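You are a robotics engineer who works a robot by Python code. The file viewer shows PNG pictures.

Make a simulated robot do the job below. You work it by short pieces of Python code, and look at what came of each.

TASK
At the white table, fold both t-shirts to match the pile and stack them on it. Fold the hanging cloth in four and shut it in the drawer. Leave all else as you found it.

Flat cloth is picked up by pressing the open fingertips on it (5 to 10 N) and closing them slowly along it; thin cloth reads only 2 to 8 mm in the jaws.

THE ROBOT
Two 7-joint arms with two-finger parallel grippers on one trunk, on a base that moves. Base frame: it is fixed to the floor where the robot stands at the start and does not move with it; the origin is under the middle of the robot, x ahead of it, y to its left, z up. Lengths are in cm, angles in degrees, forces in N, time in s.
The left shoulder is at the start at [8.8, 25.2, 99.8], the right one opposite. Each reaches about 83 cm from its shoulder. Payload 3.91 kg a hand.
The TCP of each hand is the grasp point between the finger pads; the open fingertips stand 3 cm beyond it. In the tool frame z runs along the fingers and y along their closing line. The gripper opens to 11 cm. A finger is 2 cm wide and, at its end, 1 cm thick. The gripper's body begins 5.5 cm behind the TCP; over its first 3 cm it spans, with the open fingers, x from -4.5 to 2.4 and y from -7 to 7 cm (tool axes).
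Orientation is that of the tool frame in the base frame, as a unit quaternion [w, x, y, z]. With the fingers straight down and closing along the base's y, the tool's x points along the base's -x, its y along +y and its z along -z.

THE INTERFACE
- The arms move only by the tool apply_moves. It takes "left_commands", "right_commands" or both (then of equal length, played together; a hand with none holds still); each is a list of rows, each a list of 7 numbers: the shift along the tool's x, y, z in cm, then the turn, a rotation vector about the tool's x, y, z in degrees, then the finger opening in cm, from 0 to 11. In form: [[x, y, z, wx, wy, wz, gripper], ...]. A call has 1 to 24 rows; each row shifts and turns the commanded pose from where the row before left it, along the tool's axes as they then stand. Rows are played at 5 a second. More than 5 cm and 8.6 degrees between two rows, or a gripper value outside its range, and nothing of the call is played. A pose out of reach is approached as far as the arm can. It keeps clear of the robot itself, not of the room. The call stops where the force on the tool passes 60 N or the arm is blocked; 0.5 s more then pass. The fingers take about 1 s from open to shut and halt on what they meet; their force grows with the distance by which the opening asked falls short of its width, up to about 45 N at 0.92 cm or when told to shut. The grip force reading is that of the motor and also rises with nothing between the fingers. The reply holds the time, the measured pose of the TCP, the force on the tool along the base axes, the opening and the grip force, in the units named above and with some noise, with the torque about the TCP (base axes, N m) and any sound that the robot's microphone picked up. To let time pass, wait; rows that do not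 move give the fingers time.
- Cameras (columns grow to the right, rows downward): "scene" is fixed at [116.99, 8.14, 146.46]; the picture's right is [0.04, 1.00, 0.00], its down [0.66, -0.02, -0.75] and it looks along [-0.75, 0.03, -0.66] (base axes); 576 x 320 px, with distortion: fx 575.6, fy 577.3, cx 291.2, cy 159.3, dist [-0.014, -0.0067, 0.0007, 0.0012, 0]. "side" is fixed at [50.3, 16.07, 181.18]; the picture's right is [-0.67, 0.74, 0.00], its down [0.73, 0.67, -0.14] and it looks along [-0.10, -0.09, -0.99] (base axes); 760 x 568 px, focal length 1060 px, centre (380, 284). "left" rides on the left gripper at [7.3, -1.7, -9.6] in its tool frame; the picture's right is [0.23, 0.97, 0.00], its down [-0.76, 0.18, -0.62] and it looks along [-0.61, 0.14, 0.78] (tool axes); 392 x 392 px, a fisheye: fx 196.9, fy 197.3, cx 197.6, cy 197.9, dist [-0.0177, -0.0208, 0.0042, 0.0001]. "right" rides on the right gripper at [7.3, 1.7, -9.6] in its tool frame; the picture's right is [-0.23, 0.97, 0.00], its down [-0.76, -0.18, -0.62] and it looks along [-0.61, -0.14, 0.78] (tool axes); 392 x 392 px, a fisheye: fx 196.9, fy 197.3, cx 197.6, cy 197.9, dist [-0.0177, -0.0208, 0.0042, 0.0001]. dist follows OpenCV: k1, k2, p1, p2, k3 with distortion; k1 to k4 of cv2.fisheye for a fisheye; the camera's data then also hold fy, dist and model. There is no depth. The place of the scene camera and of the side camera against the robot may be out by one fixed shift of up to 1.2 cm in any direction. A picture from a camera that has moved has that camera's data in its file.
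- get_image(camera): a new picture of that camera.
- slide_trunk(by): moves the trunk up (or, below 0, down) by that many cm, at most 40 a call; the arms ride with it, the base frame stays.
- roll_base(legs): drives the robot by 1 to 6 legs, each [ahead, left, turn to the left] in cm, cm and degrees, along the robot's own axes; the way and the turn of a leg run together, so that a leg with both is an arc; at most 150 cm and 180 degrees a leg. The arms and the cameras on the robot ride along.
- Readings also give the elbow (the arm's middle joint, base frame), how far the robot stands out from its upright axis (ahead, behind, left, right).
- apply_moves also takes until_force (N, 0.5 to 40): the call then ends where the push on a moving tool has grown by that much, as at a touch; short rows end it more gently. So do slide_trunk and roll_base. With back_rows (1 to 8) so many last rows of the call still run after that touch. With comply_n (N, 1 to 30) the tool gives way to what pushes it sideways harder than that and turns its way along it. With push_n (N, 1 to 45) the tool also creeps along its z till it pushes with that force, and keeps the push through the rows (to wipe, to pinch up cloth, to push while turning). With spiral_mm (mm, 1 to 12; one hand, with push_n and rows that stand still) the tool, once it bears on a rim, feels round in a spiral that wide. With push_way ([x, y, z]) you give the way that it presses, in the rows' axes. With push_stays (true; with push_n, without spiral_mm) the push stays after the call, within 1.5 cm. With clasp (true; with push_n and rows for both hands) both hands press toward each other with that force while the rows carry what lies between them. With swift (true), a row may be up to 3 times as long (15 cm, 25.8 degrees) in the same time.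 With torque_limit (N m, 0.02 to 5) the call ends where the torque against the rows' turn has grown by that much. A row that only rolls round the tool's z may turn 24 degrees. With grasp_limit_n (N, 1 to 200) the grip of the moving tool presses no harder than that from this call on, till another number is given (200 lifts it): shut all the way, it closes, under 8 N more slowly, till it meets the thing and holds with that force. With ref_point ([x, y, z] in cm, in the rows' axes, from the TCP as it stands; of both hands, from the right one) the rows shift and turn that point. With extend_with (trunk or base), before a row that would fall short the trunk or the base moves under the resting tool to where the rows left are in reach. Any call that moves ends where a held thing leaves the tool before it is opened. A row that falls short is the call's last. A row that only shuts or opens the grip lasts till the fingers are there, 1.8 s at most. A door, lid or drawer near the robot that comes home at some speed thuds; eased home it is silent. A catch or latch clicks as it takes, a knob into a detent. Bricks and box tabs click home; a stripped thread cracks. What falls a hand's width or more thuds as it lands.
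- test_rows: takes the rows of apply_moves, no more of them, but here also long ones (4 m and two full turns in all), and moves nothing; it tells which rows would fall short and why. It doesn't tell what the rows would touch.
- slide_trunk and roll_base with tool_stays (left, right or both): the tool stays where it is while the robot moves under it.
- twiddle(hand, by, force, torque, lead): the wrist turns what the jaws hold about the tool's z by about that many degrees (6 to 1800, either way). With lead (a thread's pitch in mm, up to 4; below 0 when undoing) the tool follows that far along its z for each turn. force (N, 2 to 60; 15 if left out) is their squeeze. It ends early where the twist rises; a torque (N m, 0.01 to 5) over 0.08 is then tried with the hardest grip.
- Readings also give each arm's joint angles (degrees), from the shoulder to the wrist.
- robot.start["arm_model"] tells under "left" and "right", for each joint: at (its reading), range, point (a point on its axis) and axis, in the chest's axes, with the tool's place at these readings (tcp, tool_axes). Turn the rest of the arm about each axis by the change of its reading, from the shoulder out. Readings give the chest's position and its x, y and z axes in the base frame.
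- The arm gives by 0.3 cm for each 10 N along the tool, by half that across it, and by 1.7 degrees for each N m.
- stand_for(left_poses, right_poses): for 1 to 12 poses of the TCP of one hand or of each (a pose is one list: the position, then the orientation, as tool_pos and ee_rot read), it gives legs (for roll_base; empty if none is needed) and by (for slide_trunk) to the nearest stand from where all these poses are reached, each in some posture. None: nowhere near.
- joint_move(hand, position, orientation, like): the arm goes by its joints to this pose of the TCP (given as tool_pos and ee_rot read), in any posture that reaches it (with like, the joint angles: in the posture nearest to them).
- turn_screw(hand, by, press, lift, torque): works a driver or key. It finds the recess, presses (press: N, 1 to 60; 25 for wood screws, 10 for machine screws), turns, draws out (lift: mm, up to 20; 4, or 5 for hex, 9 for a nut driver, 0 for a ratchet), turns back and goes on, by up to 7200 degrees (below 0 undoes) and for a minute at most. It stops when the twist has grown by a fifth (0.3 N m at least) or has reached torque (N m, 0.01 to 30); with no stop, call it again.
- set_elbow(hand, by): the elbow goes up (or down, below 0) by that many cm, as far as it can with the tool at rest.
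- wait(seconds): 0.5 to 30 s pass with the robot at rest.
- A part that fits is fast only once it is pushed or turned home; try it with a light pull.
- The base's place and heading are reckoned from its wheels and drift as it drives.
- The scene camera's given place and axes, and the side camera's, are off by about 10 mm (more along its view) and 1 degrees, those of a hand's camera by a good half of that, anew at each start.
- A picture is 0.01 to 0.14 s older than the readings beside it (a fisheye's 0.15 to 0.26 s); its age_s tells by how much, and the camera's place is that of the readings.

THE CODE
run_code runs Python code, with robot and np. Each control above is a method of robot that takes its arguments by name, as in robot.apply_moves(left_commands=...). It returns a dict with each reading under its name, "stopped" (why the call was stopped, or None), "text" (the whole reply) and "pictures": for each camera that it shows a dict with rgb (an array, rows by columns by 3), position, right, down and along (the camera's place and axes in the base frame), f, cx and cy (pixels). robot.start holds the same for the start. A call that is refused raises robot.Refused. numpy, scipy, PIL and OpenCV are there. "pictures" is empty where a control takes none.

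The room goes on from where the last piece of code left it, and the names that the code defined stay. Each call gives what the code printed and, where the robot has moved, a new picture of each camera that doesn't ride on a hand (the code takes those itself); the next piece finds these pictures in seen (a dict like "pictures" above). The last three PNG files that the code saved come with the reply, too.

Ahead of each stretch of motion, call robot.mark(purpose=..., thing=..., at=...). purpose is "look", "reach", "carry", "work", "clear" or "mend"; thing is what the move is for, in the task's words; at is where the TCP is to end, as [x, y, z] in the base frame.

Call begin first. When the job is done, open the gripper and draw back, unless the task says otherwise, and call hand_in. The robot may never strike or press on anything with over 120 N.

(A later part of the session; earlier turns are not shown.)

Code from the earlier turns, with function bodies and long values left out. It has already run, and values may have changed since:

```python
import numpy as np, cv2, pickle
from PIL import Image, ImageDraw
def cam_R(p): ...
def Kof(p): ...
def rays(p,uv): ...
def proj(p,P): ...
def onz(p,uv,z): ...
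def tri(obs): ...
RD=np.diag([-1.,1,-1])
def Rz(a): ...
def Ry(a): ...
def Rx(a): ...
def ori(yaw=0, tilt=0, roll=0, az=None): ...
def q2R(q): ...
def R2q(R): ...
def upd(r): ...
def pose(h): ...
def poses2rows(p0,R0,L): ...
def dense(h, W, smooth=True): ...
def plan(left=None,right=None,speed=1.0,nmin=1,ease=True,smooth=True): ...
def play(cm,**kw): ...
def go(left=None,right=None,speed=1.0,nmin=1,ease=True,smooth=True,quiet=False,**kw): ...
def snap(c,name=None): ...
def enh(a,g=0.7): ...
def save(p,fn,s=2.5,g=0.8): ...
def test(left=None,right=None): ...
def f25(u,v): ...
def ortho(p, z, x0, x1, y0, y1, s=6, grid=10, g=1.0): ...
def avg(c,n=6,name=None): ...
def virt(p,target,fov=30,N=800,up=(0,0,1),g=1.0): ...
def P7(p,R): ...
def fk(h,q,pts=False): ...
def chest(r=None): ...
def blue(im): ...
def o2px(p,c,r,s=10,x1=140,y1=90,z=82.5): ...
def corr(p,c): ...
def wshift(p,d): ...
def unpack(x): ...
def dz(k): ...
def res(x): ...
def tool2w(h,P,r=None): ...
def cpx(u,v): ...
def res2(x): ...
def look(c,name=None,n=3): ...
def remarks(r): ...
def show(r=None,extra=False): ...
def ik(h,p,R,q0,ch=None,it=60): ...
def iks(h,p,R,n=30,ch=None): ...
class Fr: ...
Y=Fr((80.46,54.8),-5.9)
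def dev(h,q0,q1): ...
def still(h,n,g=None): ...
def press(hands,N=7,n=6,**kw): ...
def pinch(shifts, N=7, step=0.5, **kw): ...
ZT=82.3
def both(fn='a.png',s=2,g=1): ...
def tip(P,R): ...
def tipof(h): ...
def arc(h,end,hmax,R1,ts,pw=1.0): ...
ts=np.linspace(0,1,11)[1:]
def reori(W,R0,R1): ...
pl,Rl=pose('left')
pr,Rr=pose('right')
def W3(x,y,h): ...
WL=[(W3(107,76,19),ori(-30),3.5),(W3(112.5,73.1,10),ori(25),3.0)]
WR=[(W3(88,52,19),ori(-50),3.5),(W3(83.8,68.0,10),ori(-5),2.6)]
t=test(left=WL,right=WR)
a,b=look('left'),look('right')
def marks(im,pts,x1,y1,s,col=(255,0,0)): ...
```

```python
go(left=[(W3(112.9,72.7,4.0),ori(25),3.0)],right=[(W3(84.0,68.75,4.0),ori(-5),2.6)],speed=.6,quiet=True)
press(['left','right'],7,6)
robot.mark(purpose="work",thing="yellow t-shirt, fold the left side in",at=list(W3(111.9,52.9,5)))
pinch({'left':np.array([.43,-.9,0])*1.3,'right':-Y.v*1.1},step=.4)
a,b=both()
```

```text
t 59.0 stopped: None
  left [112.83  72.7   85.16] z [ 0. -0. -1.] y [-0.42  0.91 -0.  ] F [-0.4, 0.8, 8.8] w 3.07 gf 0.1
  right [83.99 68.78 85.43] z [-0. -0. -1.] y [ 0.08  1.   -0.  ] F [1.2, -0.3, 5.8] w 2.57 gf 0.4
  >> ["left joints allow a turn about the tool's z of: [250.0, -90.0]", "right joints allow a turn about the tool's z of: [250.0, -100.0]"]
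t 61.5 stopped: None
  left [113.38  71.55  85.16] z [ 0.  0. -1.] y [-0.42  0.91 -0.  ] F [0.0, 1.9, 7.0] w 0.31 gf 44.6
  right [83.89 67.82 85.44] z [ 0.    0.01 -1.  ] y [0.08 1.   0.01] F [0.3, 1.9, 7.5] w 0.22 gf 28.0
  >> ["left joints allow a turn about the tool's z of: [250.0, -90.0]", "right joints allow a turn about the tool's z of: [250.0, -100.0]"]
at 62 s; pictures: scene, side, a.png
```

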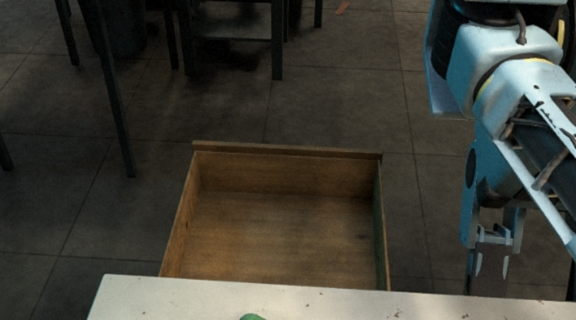

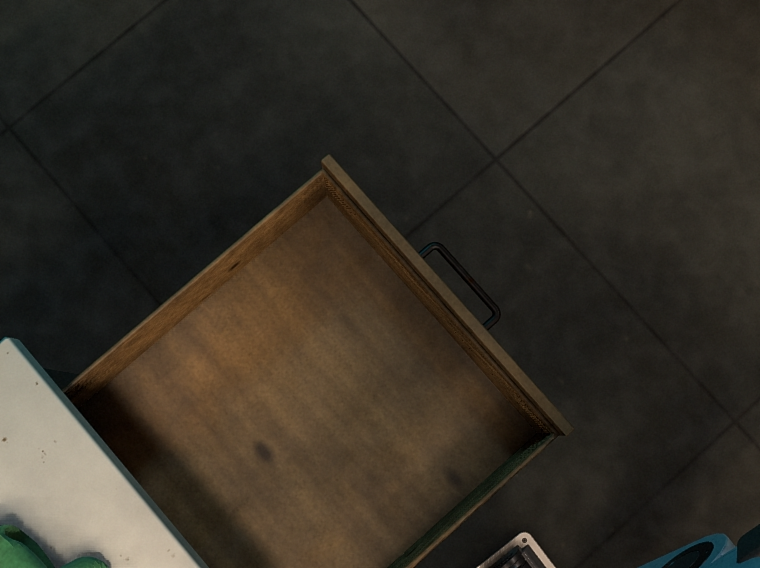

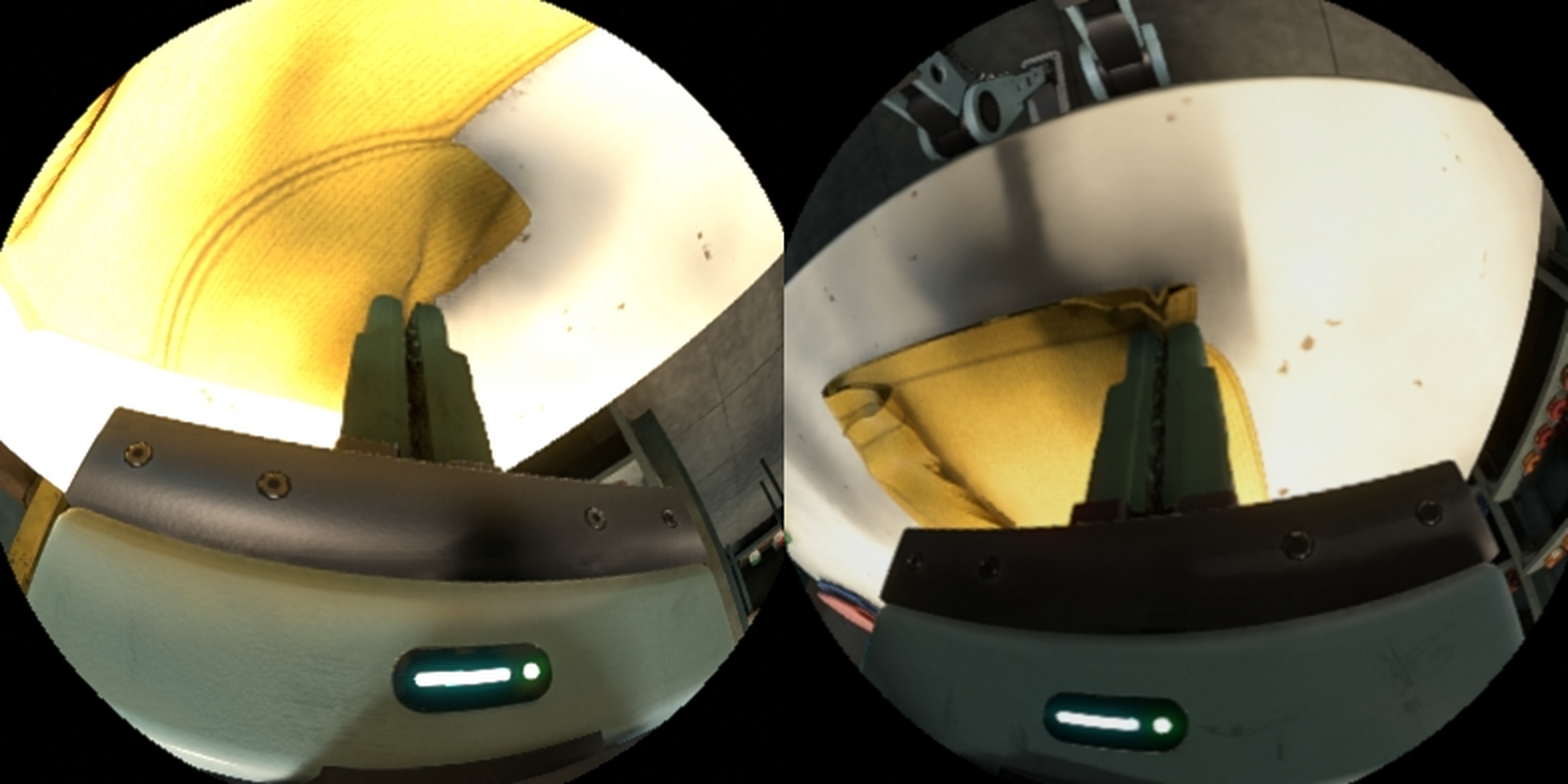

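```python
WL=arc('left',W3(111.9,52.9,2.5),8.0,ori(-35,18,az=60),ts,pw=.85); WR=arc('right',W3(83.5,62.4,1.1),2.8,ori(-5,42,az=85),ts,pw=.85)
t=test(left=WL,right=WR)
if 'every row' in t['text']:
    go(left=WL,right=WR,speed=.45); a,b=both()
    Image.fromarray(np.hstack([ortho(a,ZT+.5,72,128,35,77,13,grid=5,g=1.5),ortho(b,ZT+.5,72,128,35,77,13,grid=5)])).save('b.png')
```

```text
every row is in reach
t 65.7 stopped: None
  left [111.42  52.08  87.37] z [ 0.15  0.26 -0.95] y [0.55 0.78 0.3 ] F [0.1, 0.4, 0.6] w 0.31 gf 45.2
  right [83.31 60.2  85.45] z [ 0.06  0.66 -0.75] y [0.07 0.74 0.66] F [1.7, -0.2, 2.9] w 0.22 gf 27.2
  >> ["left joints allow a turn about the tool's z of: [210.0, -130.0]", "right joints allow a turn about the tool's z of: [300.0, -160.0]"]
at 66 s; pictures: scene, side, a.png, b.png
```

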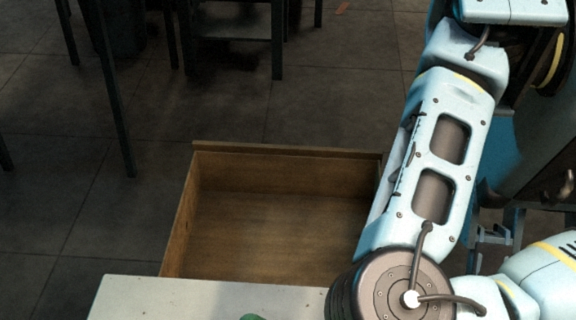

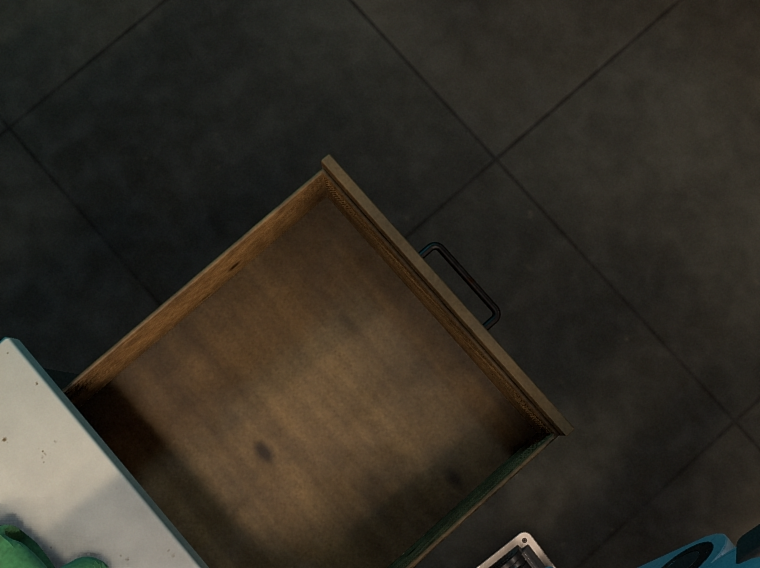

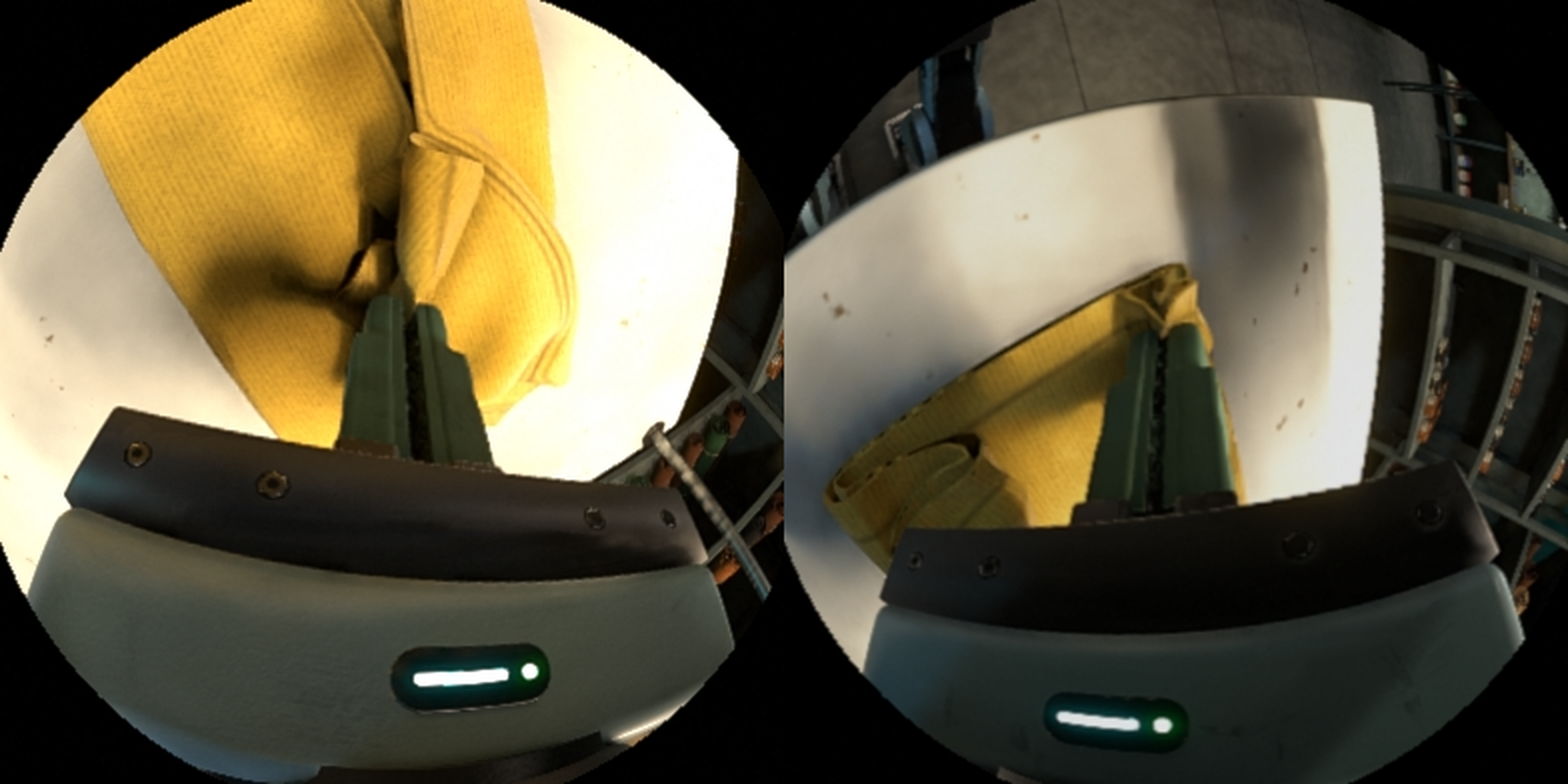

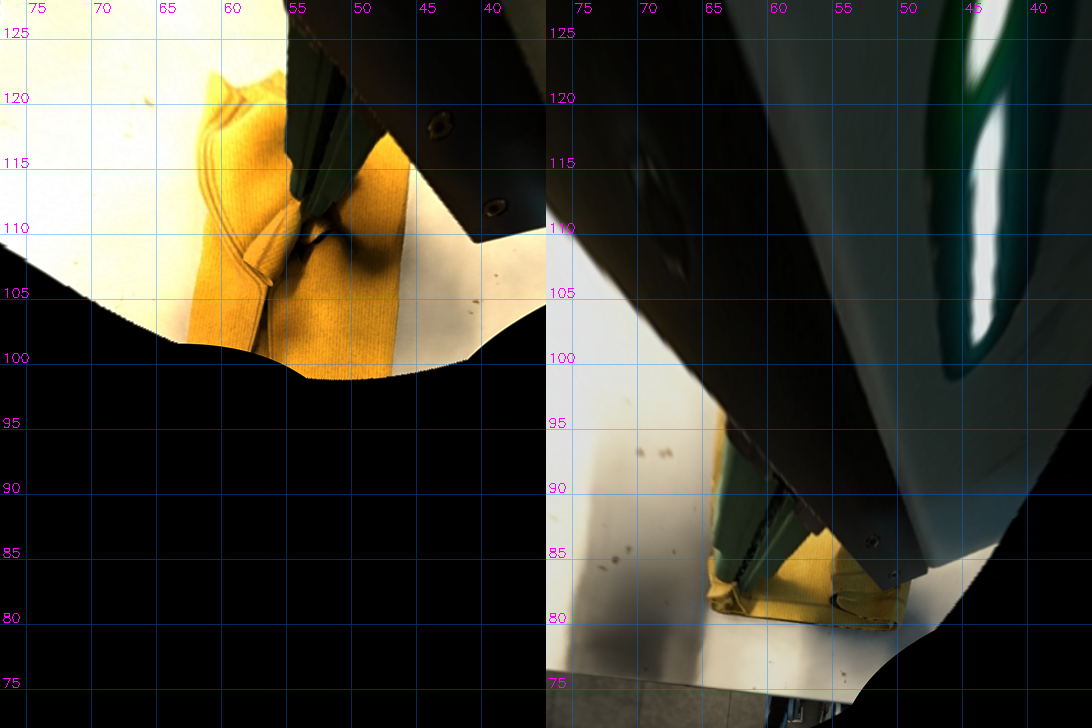

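```python
robot.mark(purpose="clear",thing="yellow t-shirt",at=list(Y(10,12,22)))
pl,Rl=pose('left'); pr,Rr=pose('right')
go(left=[(pl+[0,0,.5],Rl,2.5)],right=[(pr+[0,0,.9]-Y.v*.6,Rr,2.4)],nmin=4,ease=False,quiet=True)
WL=[(pl-Y.v*2+[0,0,4],Rl,3.5),(Y(24,10,17),ori(-70,0),4),(Y(15,14,22),ori(-96,0),4)]
WR=[(pr-Y.v*5+[0,0,3],Rr,3.5),(Y(5,-9,14),ori(-50,15,az=85),4),(Y(10,-12,22),ori(-96,0),4)]
t=test(left=WL,right=WR)
if 'every row' in t['text']:
    go(left=WL,right=WR); a,b=both()
    Image.fromarray(np.hstack([ortho(a,ZT+.5,72,128,35,77,15,grid=5,g=2),ortho(b,ZT+.5,72,128,35,77,15,grid=5)])).save('b.png')
```

```text
right hand would fall short: row 2 (row 2: joint 4 at its end (1 is at the shoulder); short by 8.2 cm and 34.0 degrees; another posture of the arm reaches the last pose; with extend_with the robot looks for a place from which the rows are in reach)
at 67 s; pictures: scene, side
```

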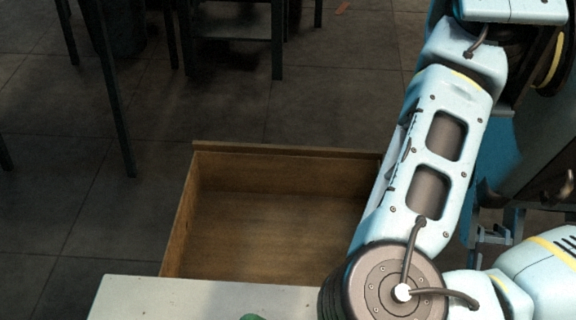

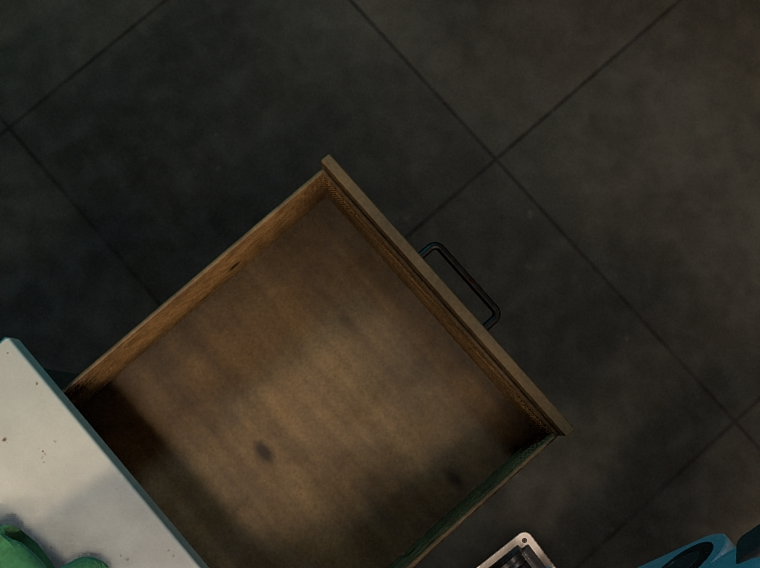

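```python
pl,Rl=pose('left'); pr,Rr=pose('right')
WL=[(pl-Y.v*2+[0,0,4],Rl,3.5),(Y(27,10,17),ori(-70,0),4),(Y(18,15,21),ori(-96,0),4)]
WR=[(pr-Y.v*3+[0,0,3],Rr,3.5),(Y(9,-5,13),ori(-50,8,az=85),4),(Y(15,-12,19),ori(-110,0),4)]
t=test(left=WL,right=WR)
if 'every row' in t['text']:
    go(left=WL,right=WR); a,b=both()
    Image.fromarray(np.hstack([ortho(a,ZT+.5,72,128,35,77,15,grid=5,g=2),ortho(b,ZT+.5,72,128,35,77,15,grid=5)])).save('b.png')
```

```text
every row is in reach
t 70.6 stopped: None
  left [ 99.88  67.95 103.24] z [-0.   -0.01 -1.  ] y [ 0.99 -0.1  -0.  ] F [-0.1, -0.3, -0.4] w 3.91 gf 0.2
  right [ 94.05  41.35 101.41] z [ 0.  0. -1.] y [ 0.94 -0.35  0.  ] F [0.0, -0.1, -0.2] w 3.88 gf 0.0
  >> ["left joints allow a turn about the tool's z of: [160.0, -190.0]", "right joints allow a turn about the tool's z of: [180.0, -180.0]"]
at 71 s; pictures: scene, side, a.png, b.png
```

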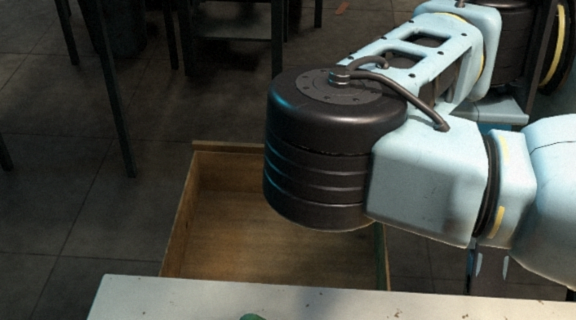

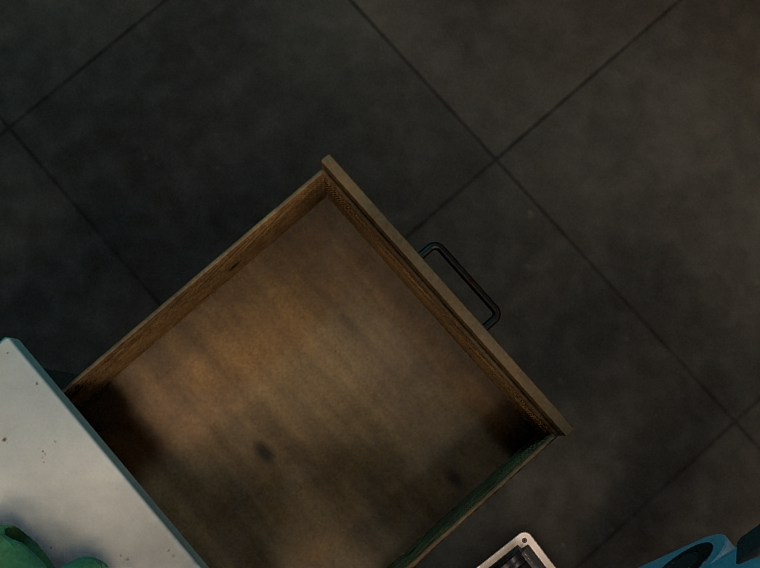

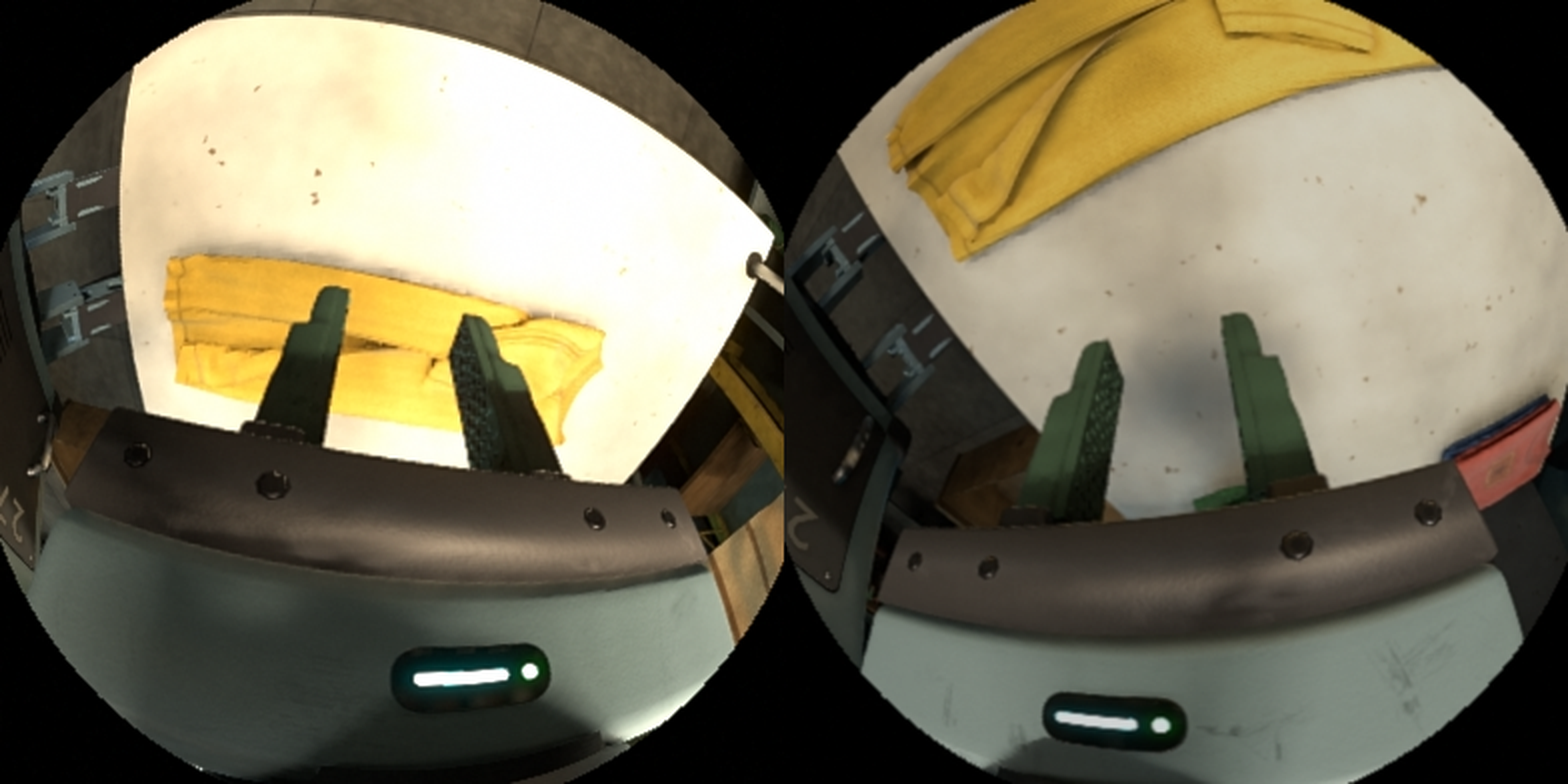

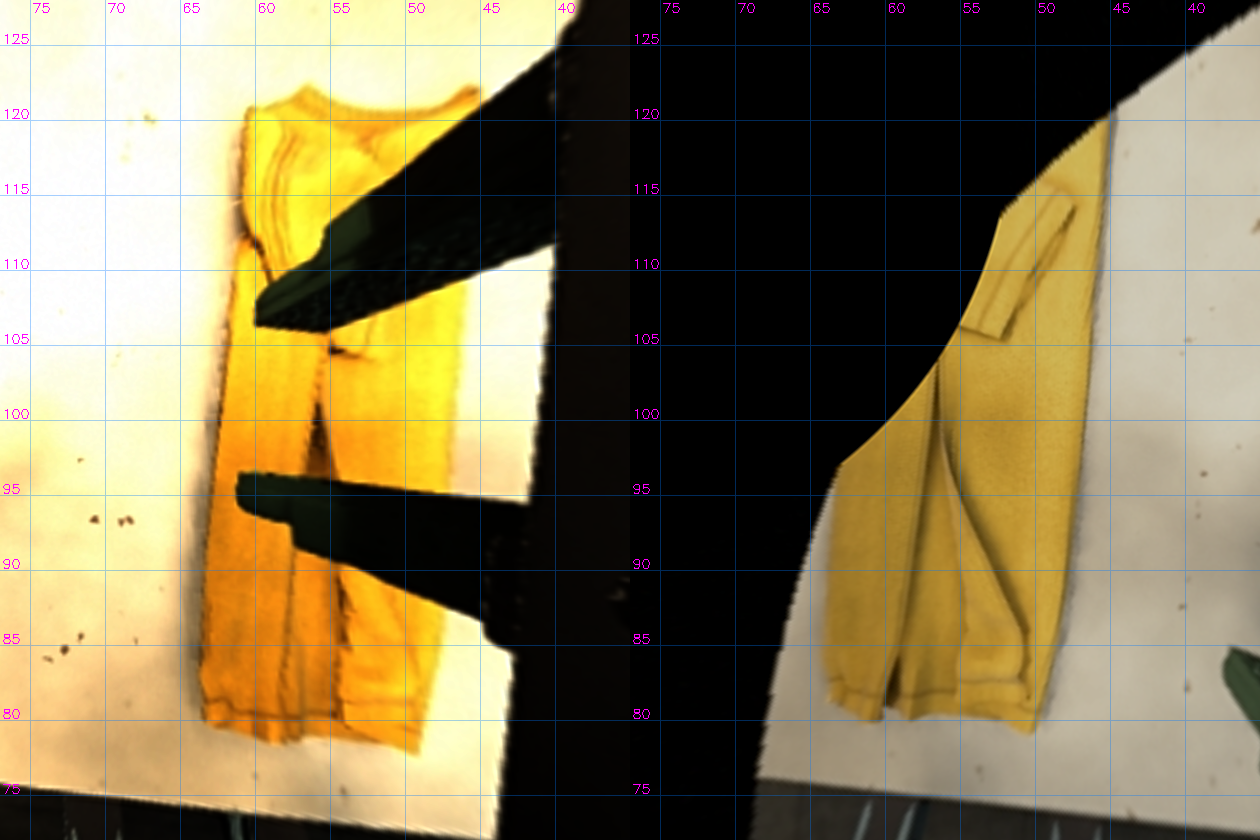

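```python
K=Fr((79.6,56.5),-5)
def lean(yaw,side,fwd=0,az0=-5):
    # side>0: fingers point to the left; fwd>0: fingers point ahead
    return Rz(az0)@Ry(-fwd)@Rx(side)@Rz(yaw-az0)@RD
print(lean(-95,14)[:,2],lean(-95,0,20)[:,2])
for sd,fw in ((14,0),(14,-15),(10,-10),(18,-10)):
    RL,RR=lean(-95,-sd),lean(-95,sd); RL2,RR2=lean(-95,-sd,fw),lean(-95,sd,fw)
    WL=[(tip(K(2.5,4.9,7),RL),RL),(tip(K(2.5,4.9,0),RL),RL),(tip(K(10,4.9,13),RL),RL),(tip(K(22,4.9,17),RL),RL),(tip(K(33,4.9,12),RL2),RL2),(tip(K(38.5,4.9,2.5),RL2),RL2)]
    WR=[(tip(K(2.5,-4.7,7),RR),RR),(tip(K(2.5,-4.7,0),RR),RR),(tip(K(10,-4.7,13),RR),RR),(tip(K(22,-4.7,17),RR),RR),(tip(K(33,-4.7,12),RR2),RR2),(tip(K(38.5,-4.7,2.5),RR2),RR2)]
    print(sd,fw,end=': '); test(left=WL,right=WR)
```

```text
[ 0.02  0.24 -0.97] [ 0.34 -0.03 -0.94]
14 0: left hand would fall short: row 1, 2 (row 1: joint 4 at its end (1 is at the shoulder); short by 3.3 cm and 2.0 degrees; another posture of the arm reaches the last pose; with extend_with the robot looks for a place from which the rows are in reach)
14 -15: left hand would fall short: row 1, 2 (row 1: joint 4 at its end (1 is at the shoulder); short by 3.3 cm and 2.0 degrees; another posture of the arm reaches the last pose; with extend_with the robot looks for a place from which the rows are in reach)
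right hand would fall short: row 6 (row 6: the arm is stretched; short by 0.8 cm and 0.0 degrees; the last pose is in reach with the trunk moved by -5.0 cm; with extend_with the robot looks for a place from which the rows are in reach)
10 -10: left hand would fall short: row 1, 2 (row 1: joint 4 at its end (1 is at the shoulder); short by 2.2 cm and 1.0 degrees; another posture of the arm reaches the last pose; with extend_with the robot looks for a place from which the rows are in reach)
18 -10: left hand would fall short: row 1, 2 (row 1: joint 4 at its end (1 is at the shoulder); short by 4.4 cm and 4.0 degrees; another posture of the arm reaches the last pose; with extend_with the robot looks for a place from which the rows are in reach)
at 71 s; pictures: scene, side
```

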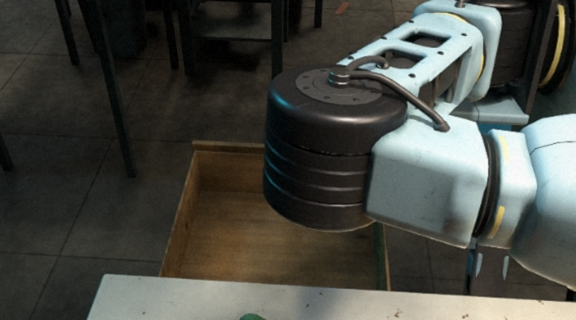

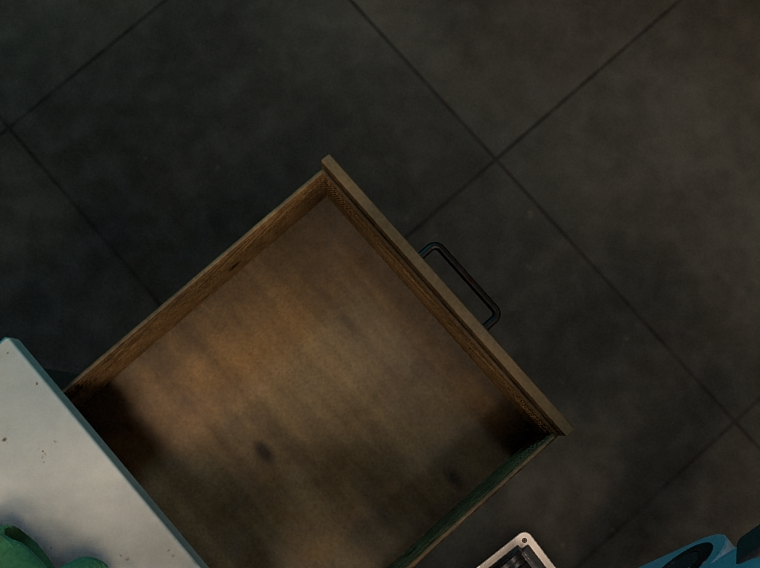

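```python
robot.mark(purpose="reach",thing="yellow t-shirt, hem corners",at=list(K(2.5,4.9,3)))
r=upd(robot.roll_base(legs=[[-5,1,0]])); show(extra=True)
RL,RR=lean(-95,-13),lean(-95,13)
WL=[(tip(K(2.5,4.9,6),RL),RL,3.6)]; WR=[(tip(K(2.5,-4.7,6),RR),RR,3.6)]
t=test(left=WL+[(tip(K(2.5,4.9,0),RL),RL)],right=WR+[(tip(K(2.5,-4.7,0),RR),RR)])
if 'every row' in t['text']:
    go(left=WL,right=WR); a,b=both()
    Image.fromarray(np.hstack([marks(ortho(a,ZT+.5,72,97,42,72,22,grid=5,g=1.5),[tipof('left')],97,72,22),marks(ortho(b,ZT+.5,72,97,42,72,22,grid=5),[tipof('right')],97,72,22)])).save('b.png')
```

```text
t 71.8 stopped: None
  left [ 94.98  69.45 103.26] z [ 0. -0. -1.] y [ 0.99 -0.1   0.  ] F [0.0, 0.3, 0.0] w 3.91 gf 0.1
     J [124.6, 41.1, -86.3, 117.9, 100.3, -94.9, -12.1] elb [88.9, 99.62, 118.91]
  right [ 89.08  42.94 101.41] z [ 0.01  0.   -1.  ] y [ 0.94 -0.34  0.01] F [-0.2, 0.0, 0.1] w 3.88 gf 0.0
     J [128.4, 35.3, -92.9, 122.0, -79.4, 88.1, 9.9] elb [80.79, 13.1, 120.7]
  base [51.36, 58.75, -6.4] chest [55.47, 58.25, 115.52] trunk [-40.9, 10.5] out [48.0, 29.0, 51.0, 48.0]
every row is in reach
t 73.3 stopped: None
  left [82.66 61.78 91.17] z [-0.02 -0.23 -0.97] y [ 1.   -0.09 -0.  ] F [-0.1, 0.2, -0.1] w 3.63 gf 0.0
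  right [81.68 50.92 91.17] z [ 0.02  0.23 -0.97] y [ 1.   -0.08 -0.  ] F [0.3, -0.2, 0.4] w 3.56 gf 0.1
  >> ["left joints allow a turn about the tool's z of: [190.0, -160.0]", "right joints allow a turn about the tool's z of: [160.0, -190.0]"]
at 73 s; pictures: scene, side, a.png, b.png
```

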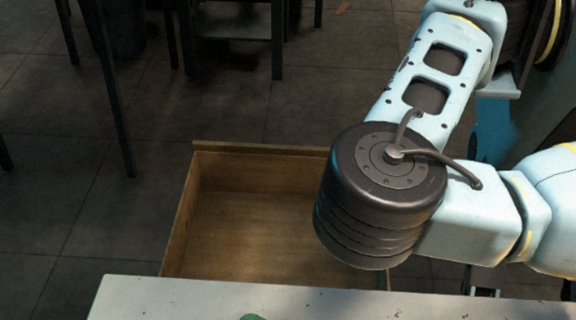

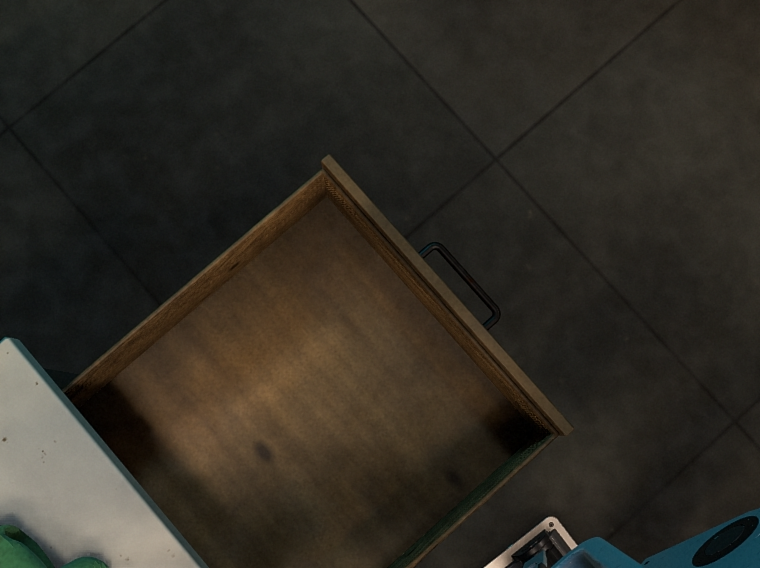

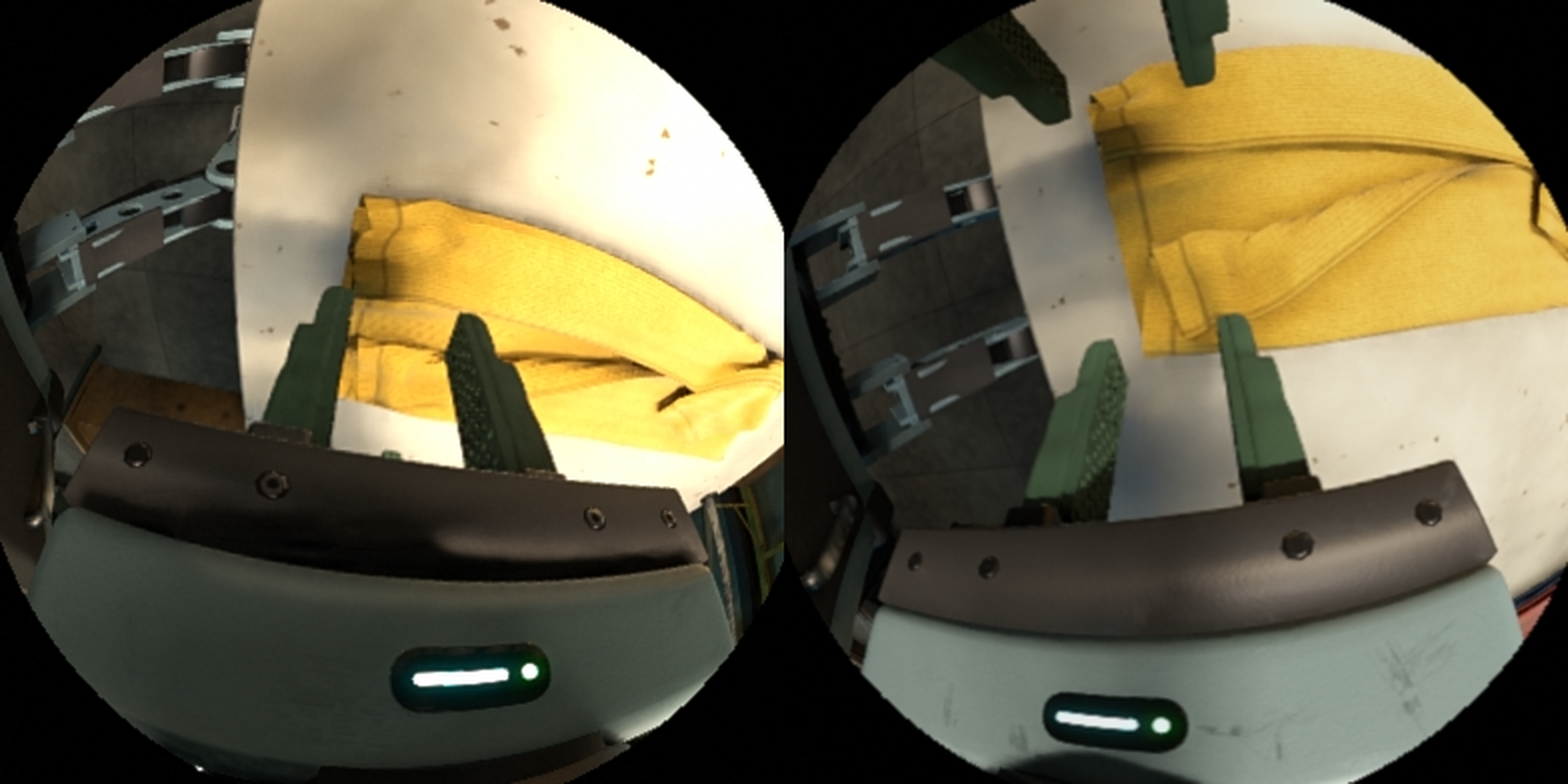

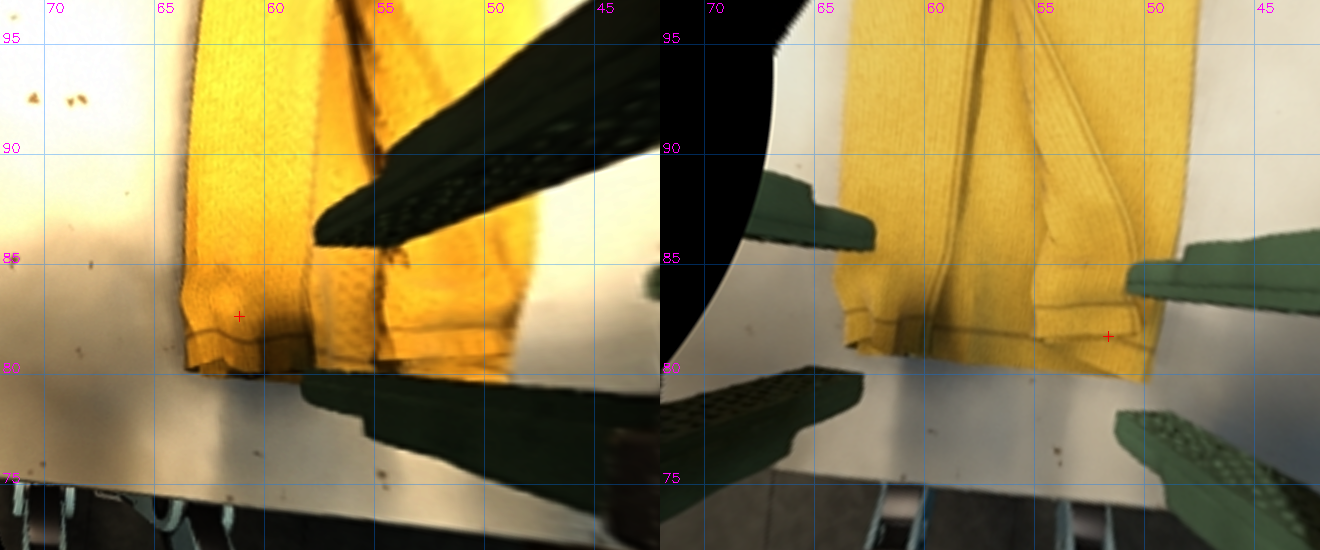

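```python
RL,RR=lean(-95,-12,1),lean(-95,12,4)
go(left=[(tip(W3(82.9,61.1,1.5),RL),RL,3.6)],right=[(tip(W3(83.0,52.3,1.5),RR),RR,3.6)],speed=.5,quiet=True)
press(['left','right'],8,7)
robot.mark(purpose="work",thing="yellow t-shirt, fold the hem up to the collar",at=list(K(38,4.6,5)))
pinch({'left':K.u*1.4,'right':K.u*1.4},N=8,step=.4)
a,b=both(); print(tipof('left'),tipof('right'))
```

```text
t 76.3 stopped: None
  left [82.94 61.44 85.58] z [-0.   -0.21 -0.98] y [ 1.   -0.09  0.02] F [0.1, 1.3, 8.4] w 3.6 gf 0.1
  right [82.9  51.87 85.84] z [ 0.09  0.2  -0.98] y [ 0.99 -0.09  0.07] F [1.1, -1.1, 8.0] w 3.56 gf 0.0
  >> ["left joints allow a turn about the tool's z of: [220.0, -180.0]", "right joints allow a turn about the tool's z of: [180.0, -230.0]"]
t 78.8 stopped: None
  left [84.24 61.25 85.56] z [-0.   -0.21 -0.98] y [ 1.   -0.09  0.02] F [-2.0, 0.4, 6.9] w 0.53 gf 10.8
  right [84.29 51.84 85.82] z [ 0.09  0.2  -0.98] y [ 0.99 -0.09  0.07] F [-1.7, 0.2, 7.8] w 0.5 gf 44.9
  >> ["left joints allow a turn about the tool's z of: [210.0, -180.0]", "right joints allow a turn about the tool's z of: [190.0, -220.0]"]
[84.24 60.62 82.63] [84.55 52.44 82.89]
at 79 s; pictures: scene, side, a.png
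```

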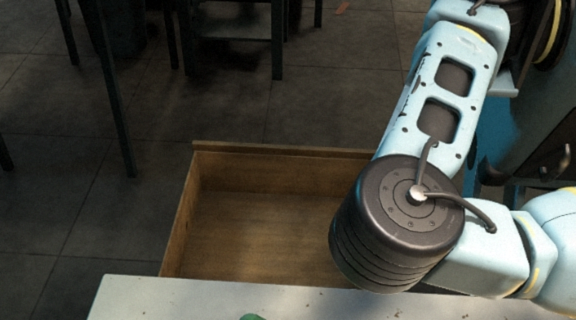

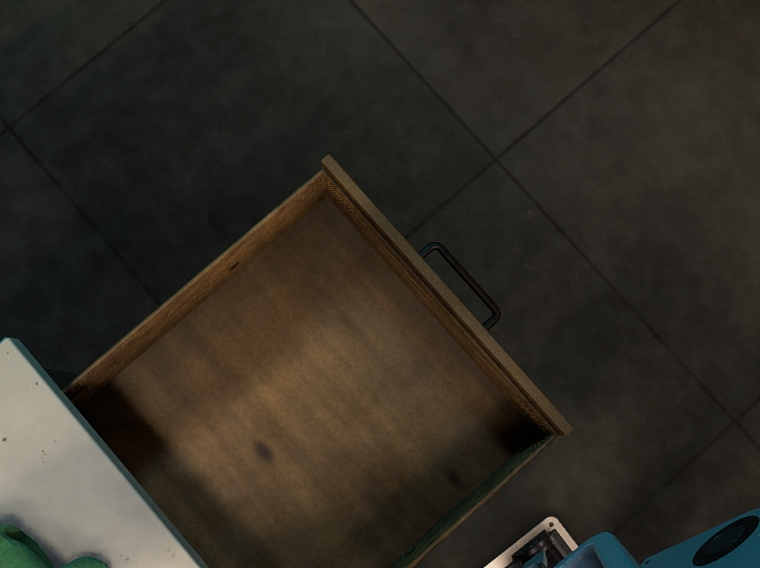

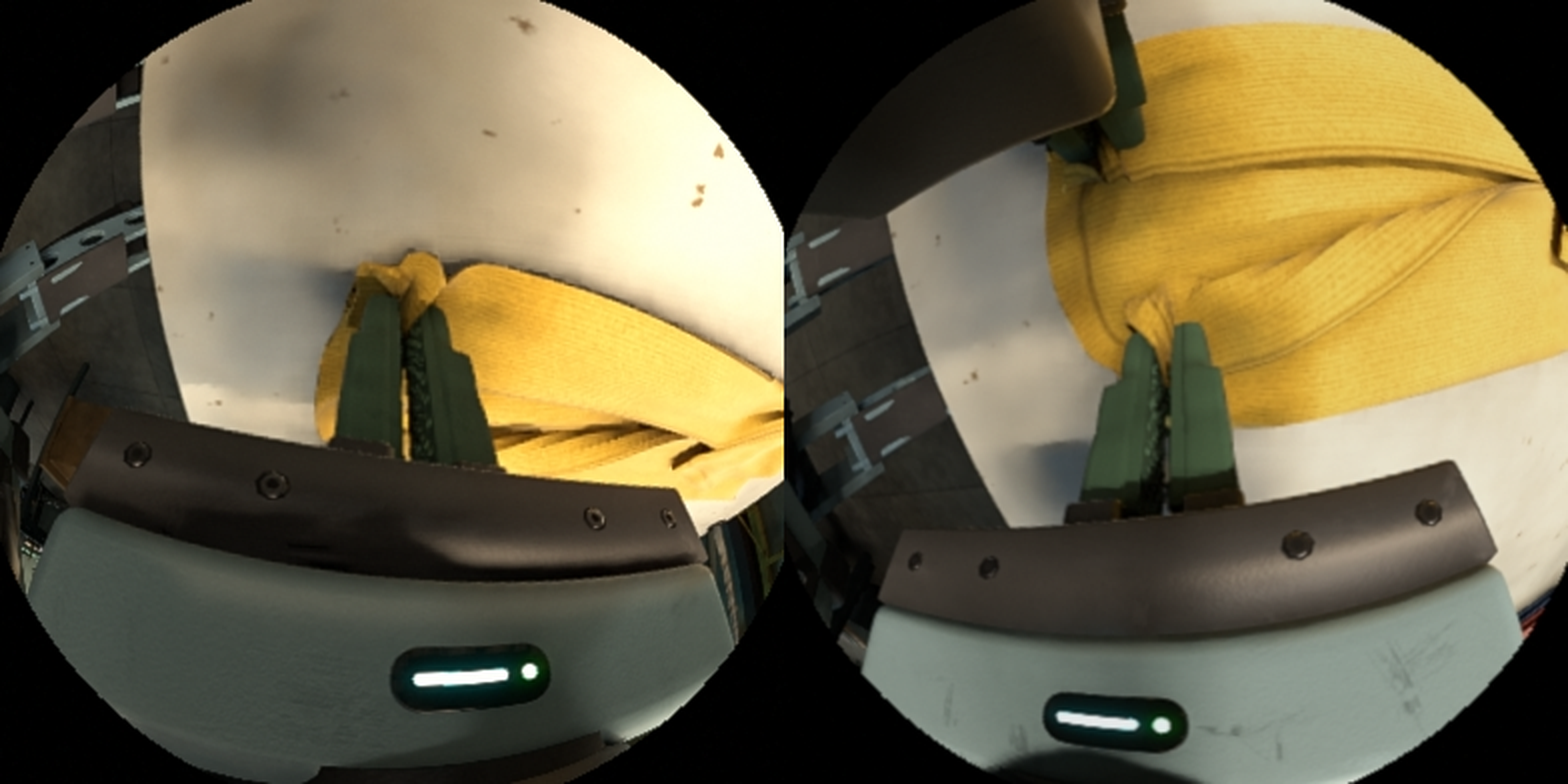

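```python
tl,tr=tipof('left'),tipof('right'); RL,RR=lean(-95,-12,0),lean(-95,12,0)
def seq(t0,R,L): return [(tip(t0+K.u*du+[0,0,dh],R),R) for du,dh in L]
L_=[(0.8,4),(3.2,9.5),(7.5,14)]
go(left=seq(tl,RL,L_),right=seq(tr-[.3,0,.25],RR,L_),speed=.5); a,b=both()
```

```text
t 80.9 stopped: None
  left [91.92 60.59 99.26] z [-0.02 -0.21 -0.98] y [ 1.   -0.08  0.  ] F [0.2, -0.4, -0.5] w 0.53 gf 9.8
  right [91.77 51.2  99.31] z [ 0.02  0.2  -0.98] y [ 1.   -0.09 -0.  ] F [0.2, -0.1, 0.0] w 0.5 gf 45.0
  >> ["left joints allow a turn about the tool's z of: [170.0, -170.0]", "right joints allow a turn about the tool's z of: [220.0, -170.0]"]
at 81 s; pictures: scene, side, a.png
```

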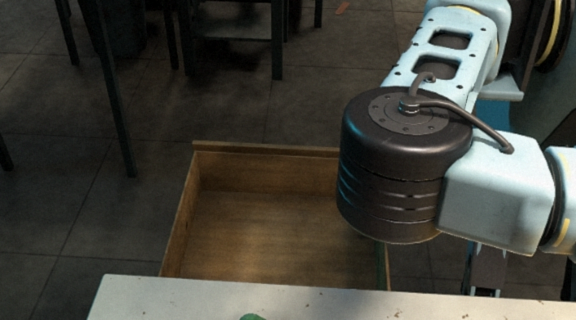

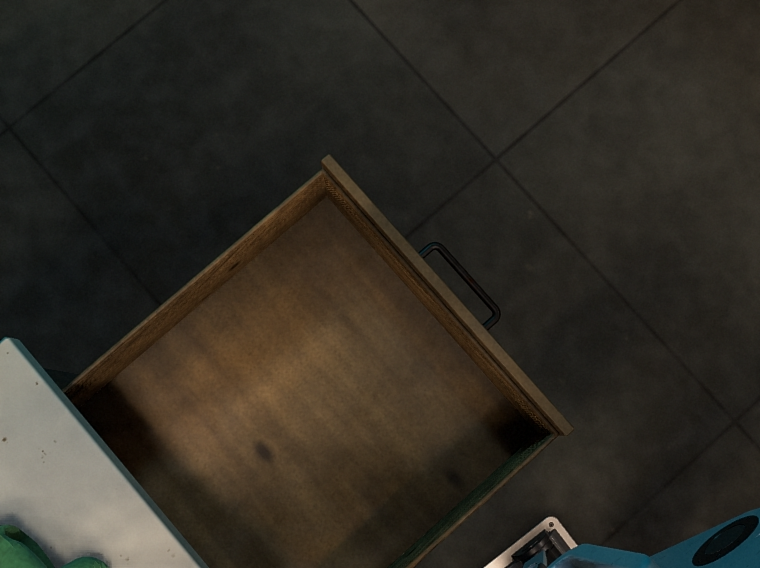

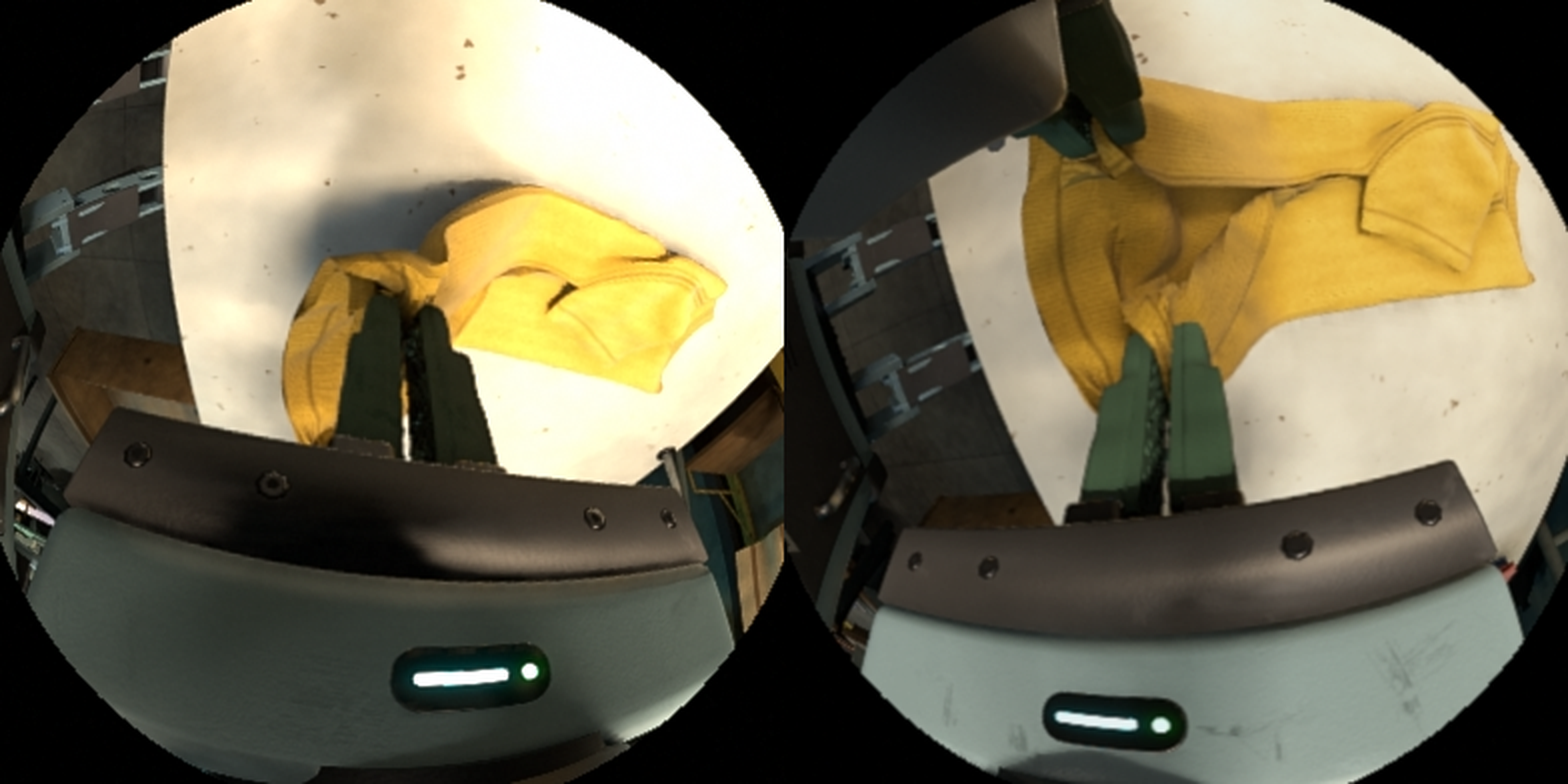

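```python
r=upd(robot.roll_base(legs=[[10,0.2,0]])); show(extra=True)
print(K.inv(tipof('left')),K.inv(tipof('right')))
vl,vr=K.inv(tl)[1],K.inv(tr)[1]
def lay(fw):
    WL=[];WR=[]
    for u_,h_,f in ((27,14.5,.3),(32.5,11,.6),(36.3,6.5,.9),(38.0,3.0,1)):
        RL,RR=lean(-95,-12,fw*f),lean(-95,12,fw*f)
        WL.append((tip(K(u_,vl,h_),RL),RL)); WR.append((tip(K(u_+.2,vr,h_),RR),RR))
    return WL,WR
for fw in (-30,-24,-18,-12):
    WL,WR=lay(fw); print(fw,end=' '); t=test(left=WL,right=WR)
    if 'every row' in t['text']: break
go(left=WL,right=WR,speed=.5); a,b=both()
Image.fromarray(np.hstack([ortho(a,ZT+1,92,130,38,72,18,grid=5,g=1.5),ortho(b,ZT+1,92,130,38,72,18,grid=5)])).save('b.png')
```

```text
t 82.6 stopped: None
  left [101.57  59.71  99.19] z [-0.02 -0.21 -0.98] y [ 1.   -0.08  0.  ] F [0.2, -0.2, -0.2] w 0.53 gf 10.1
     J [117.2, 33.0, -85.3, 120.4, 93.7, -82.1, -0.8] elb [100.9, 94.39, 115.41]
  right [101.46  50.23  99.21] z [ 0.02  0.21 -0.98] y [ 1.   -0.09  0.  ] F [0.4, -0.1, 0.1] w 0.5 gf 44.8
     J [121.2, 26.8, -89.9, 114.8, -84.1, 78.4, -3.1] elb [93.59, 16.4, 117.42]
  base [60.89, 58.11, -6.4] chest [65.34, 57.29, 115.44] trunk [-40.8, 10.6] out [47.0, 29.0, 47.0, 43.0]
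[21.61  4.49] [22.33 -3.72]
-30 right hand would fall short: row 4 (row 4: the arm is stretched; short by 1.3 cm and 1.0 degrees; the last pose is in reach with the trunk moved by -5.0 cm; with extend_with the robot looks for a place from which the rows are in reach)
-24 every row is in reach
t 85.1 stopped: None
  left [119.01  58.24  88.01] z [-0.42 -0.17 -0.89] y [ 0.91 -0.08 -0.41] F [0.1, -0.3, -0.3] w 0.5 gf 9.6
  right [118.44  48.8   87.99] z [-0.38  0.24 -0.89] y [ 0.91 -0.08 -0.41] F [0.6, -0.5, 0.4] w 0.47 gf 45.3
  >> ["left joints allow a turn about the tool's z of: [120.0, -230.0]", "right joints allow a turn about the tool's z of: [230.0, -110.0]"]
at 85 s; pictures: scene, side, a.png, b.png
```

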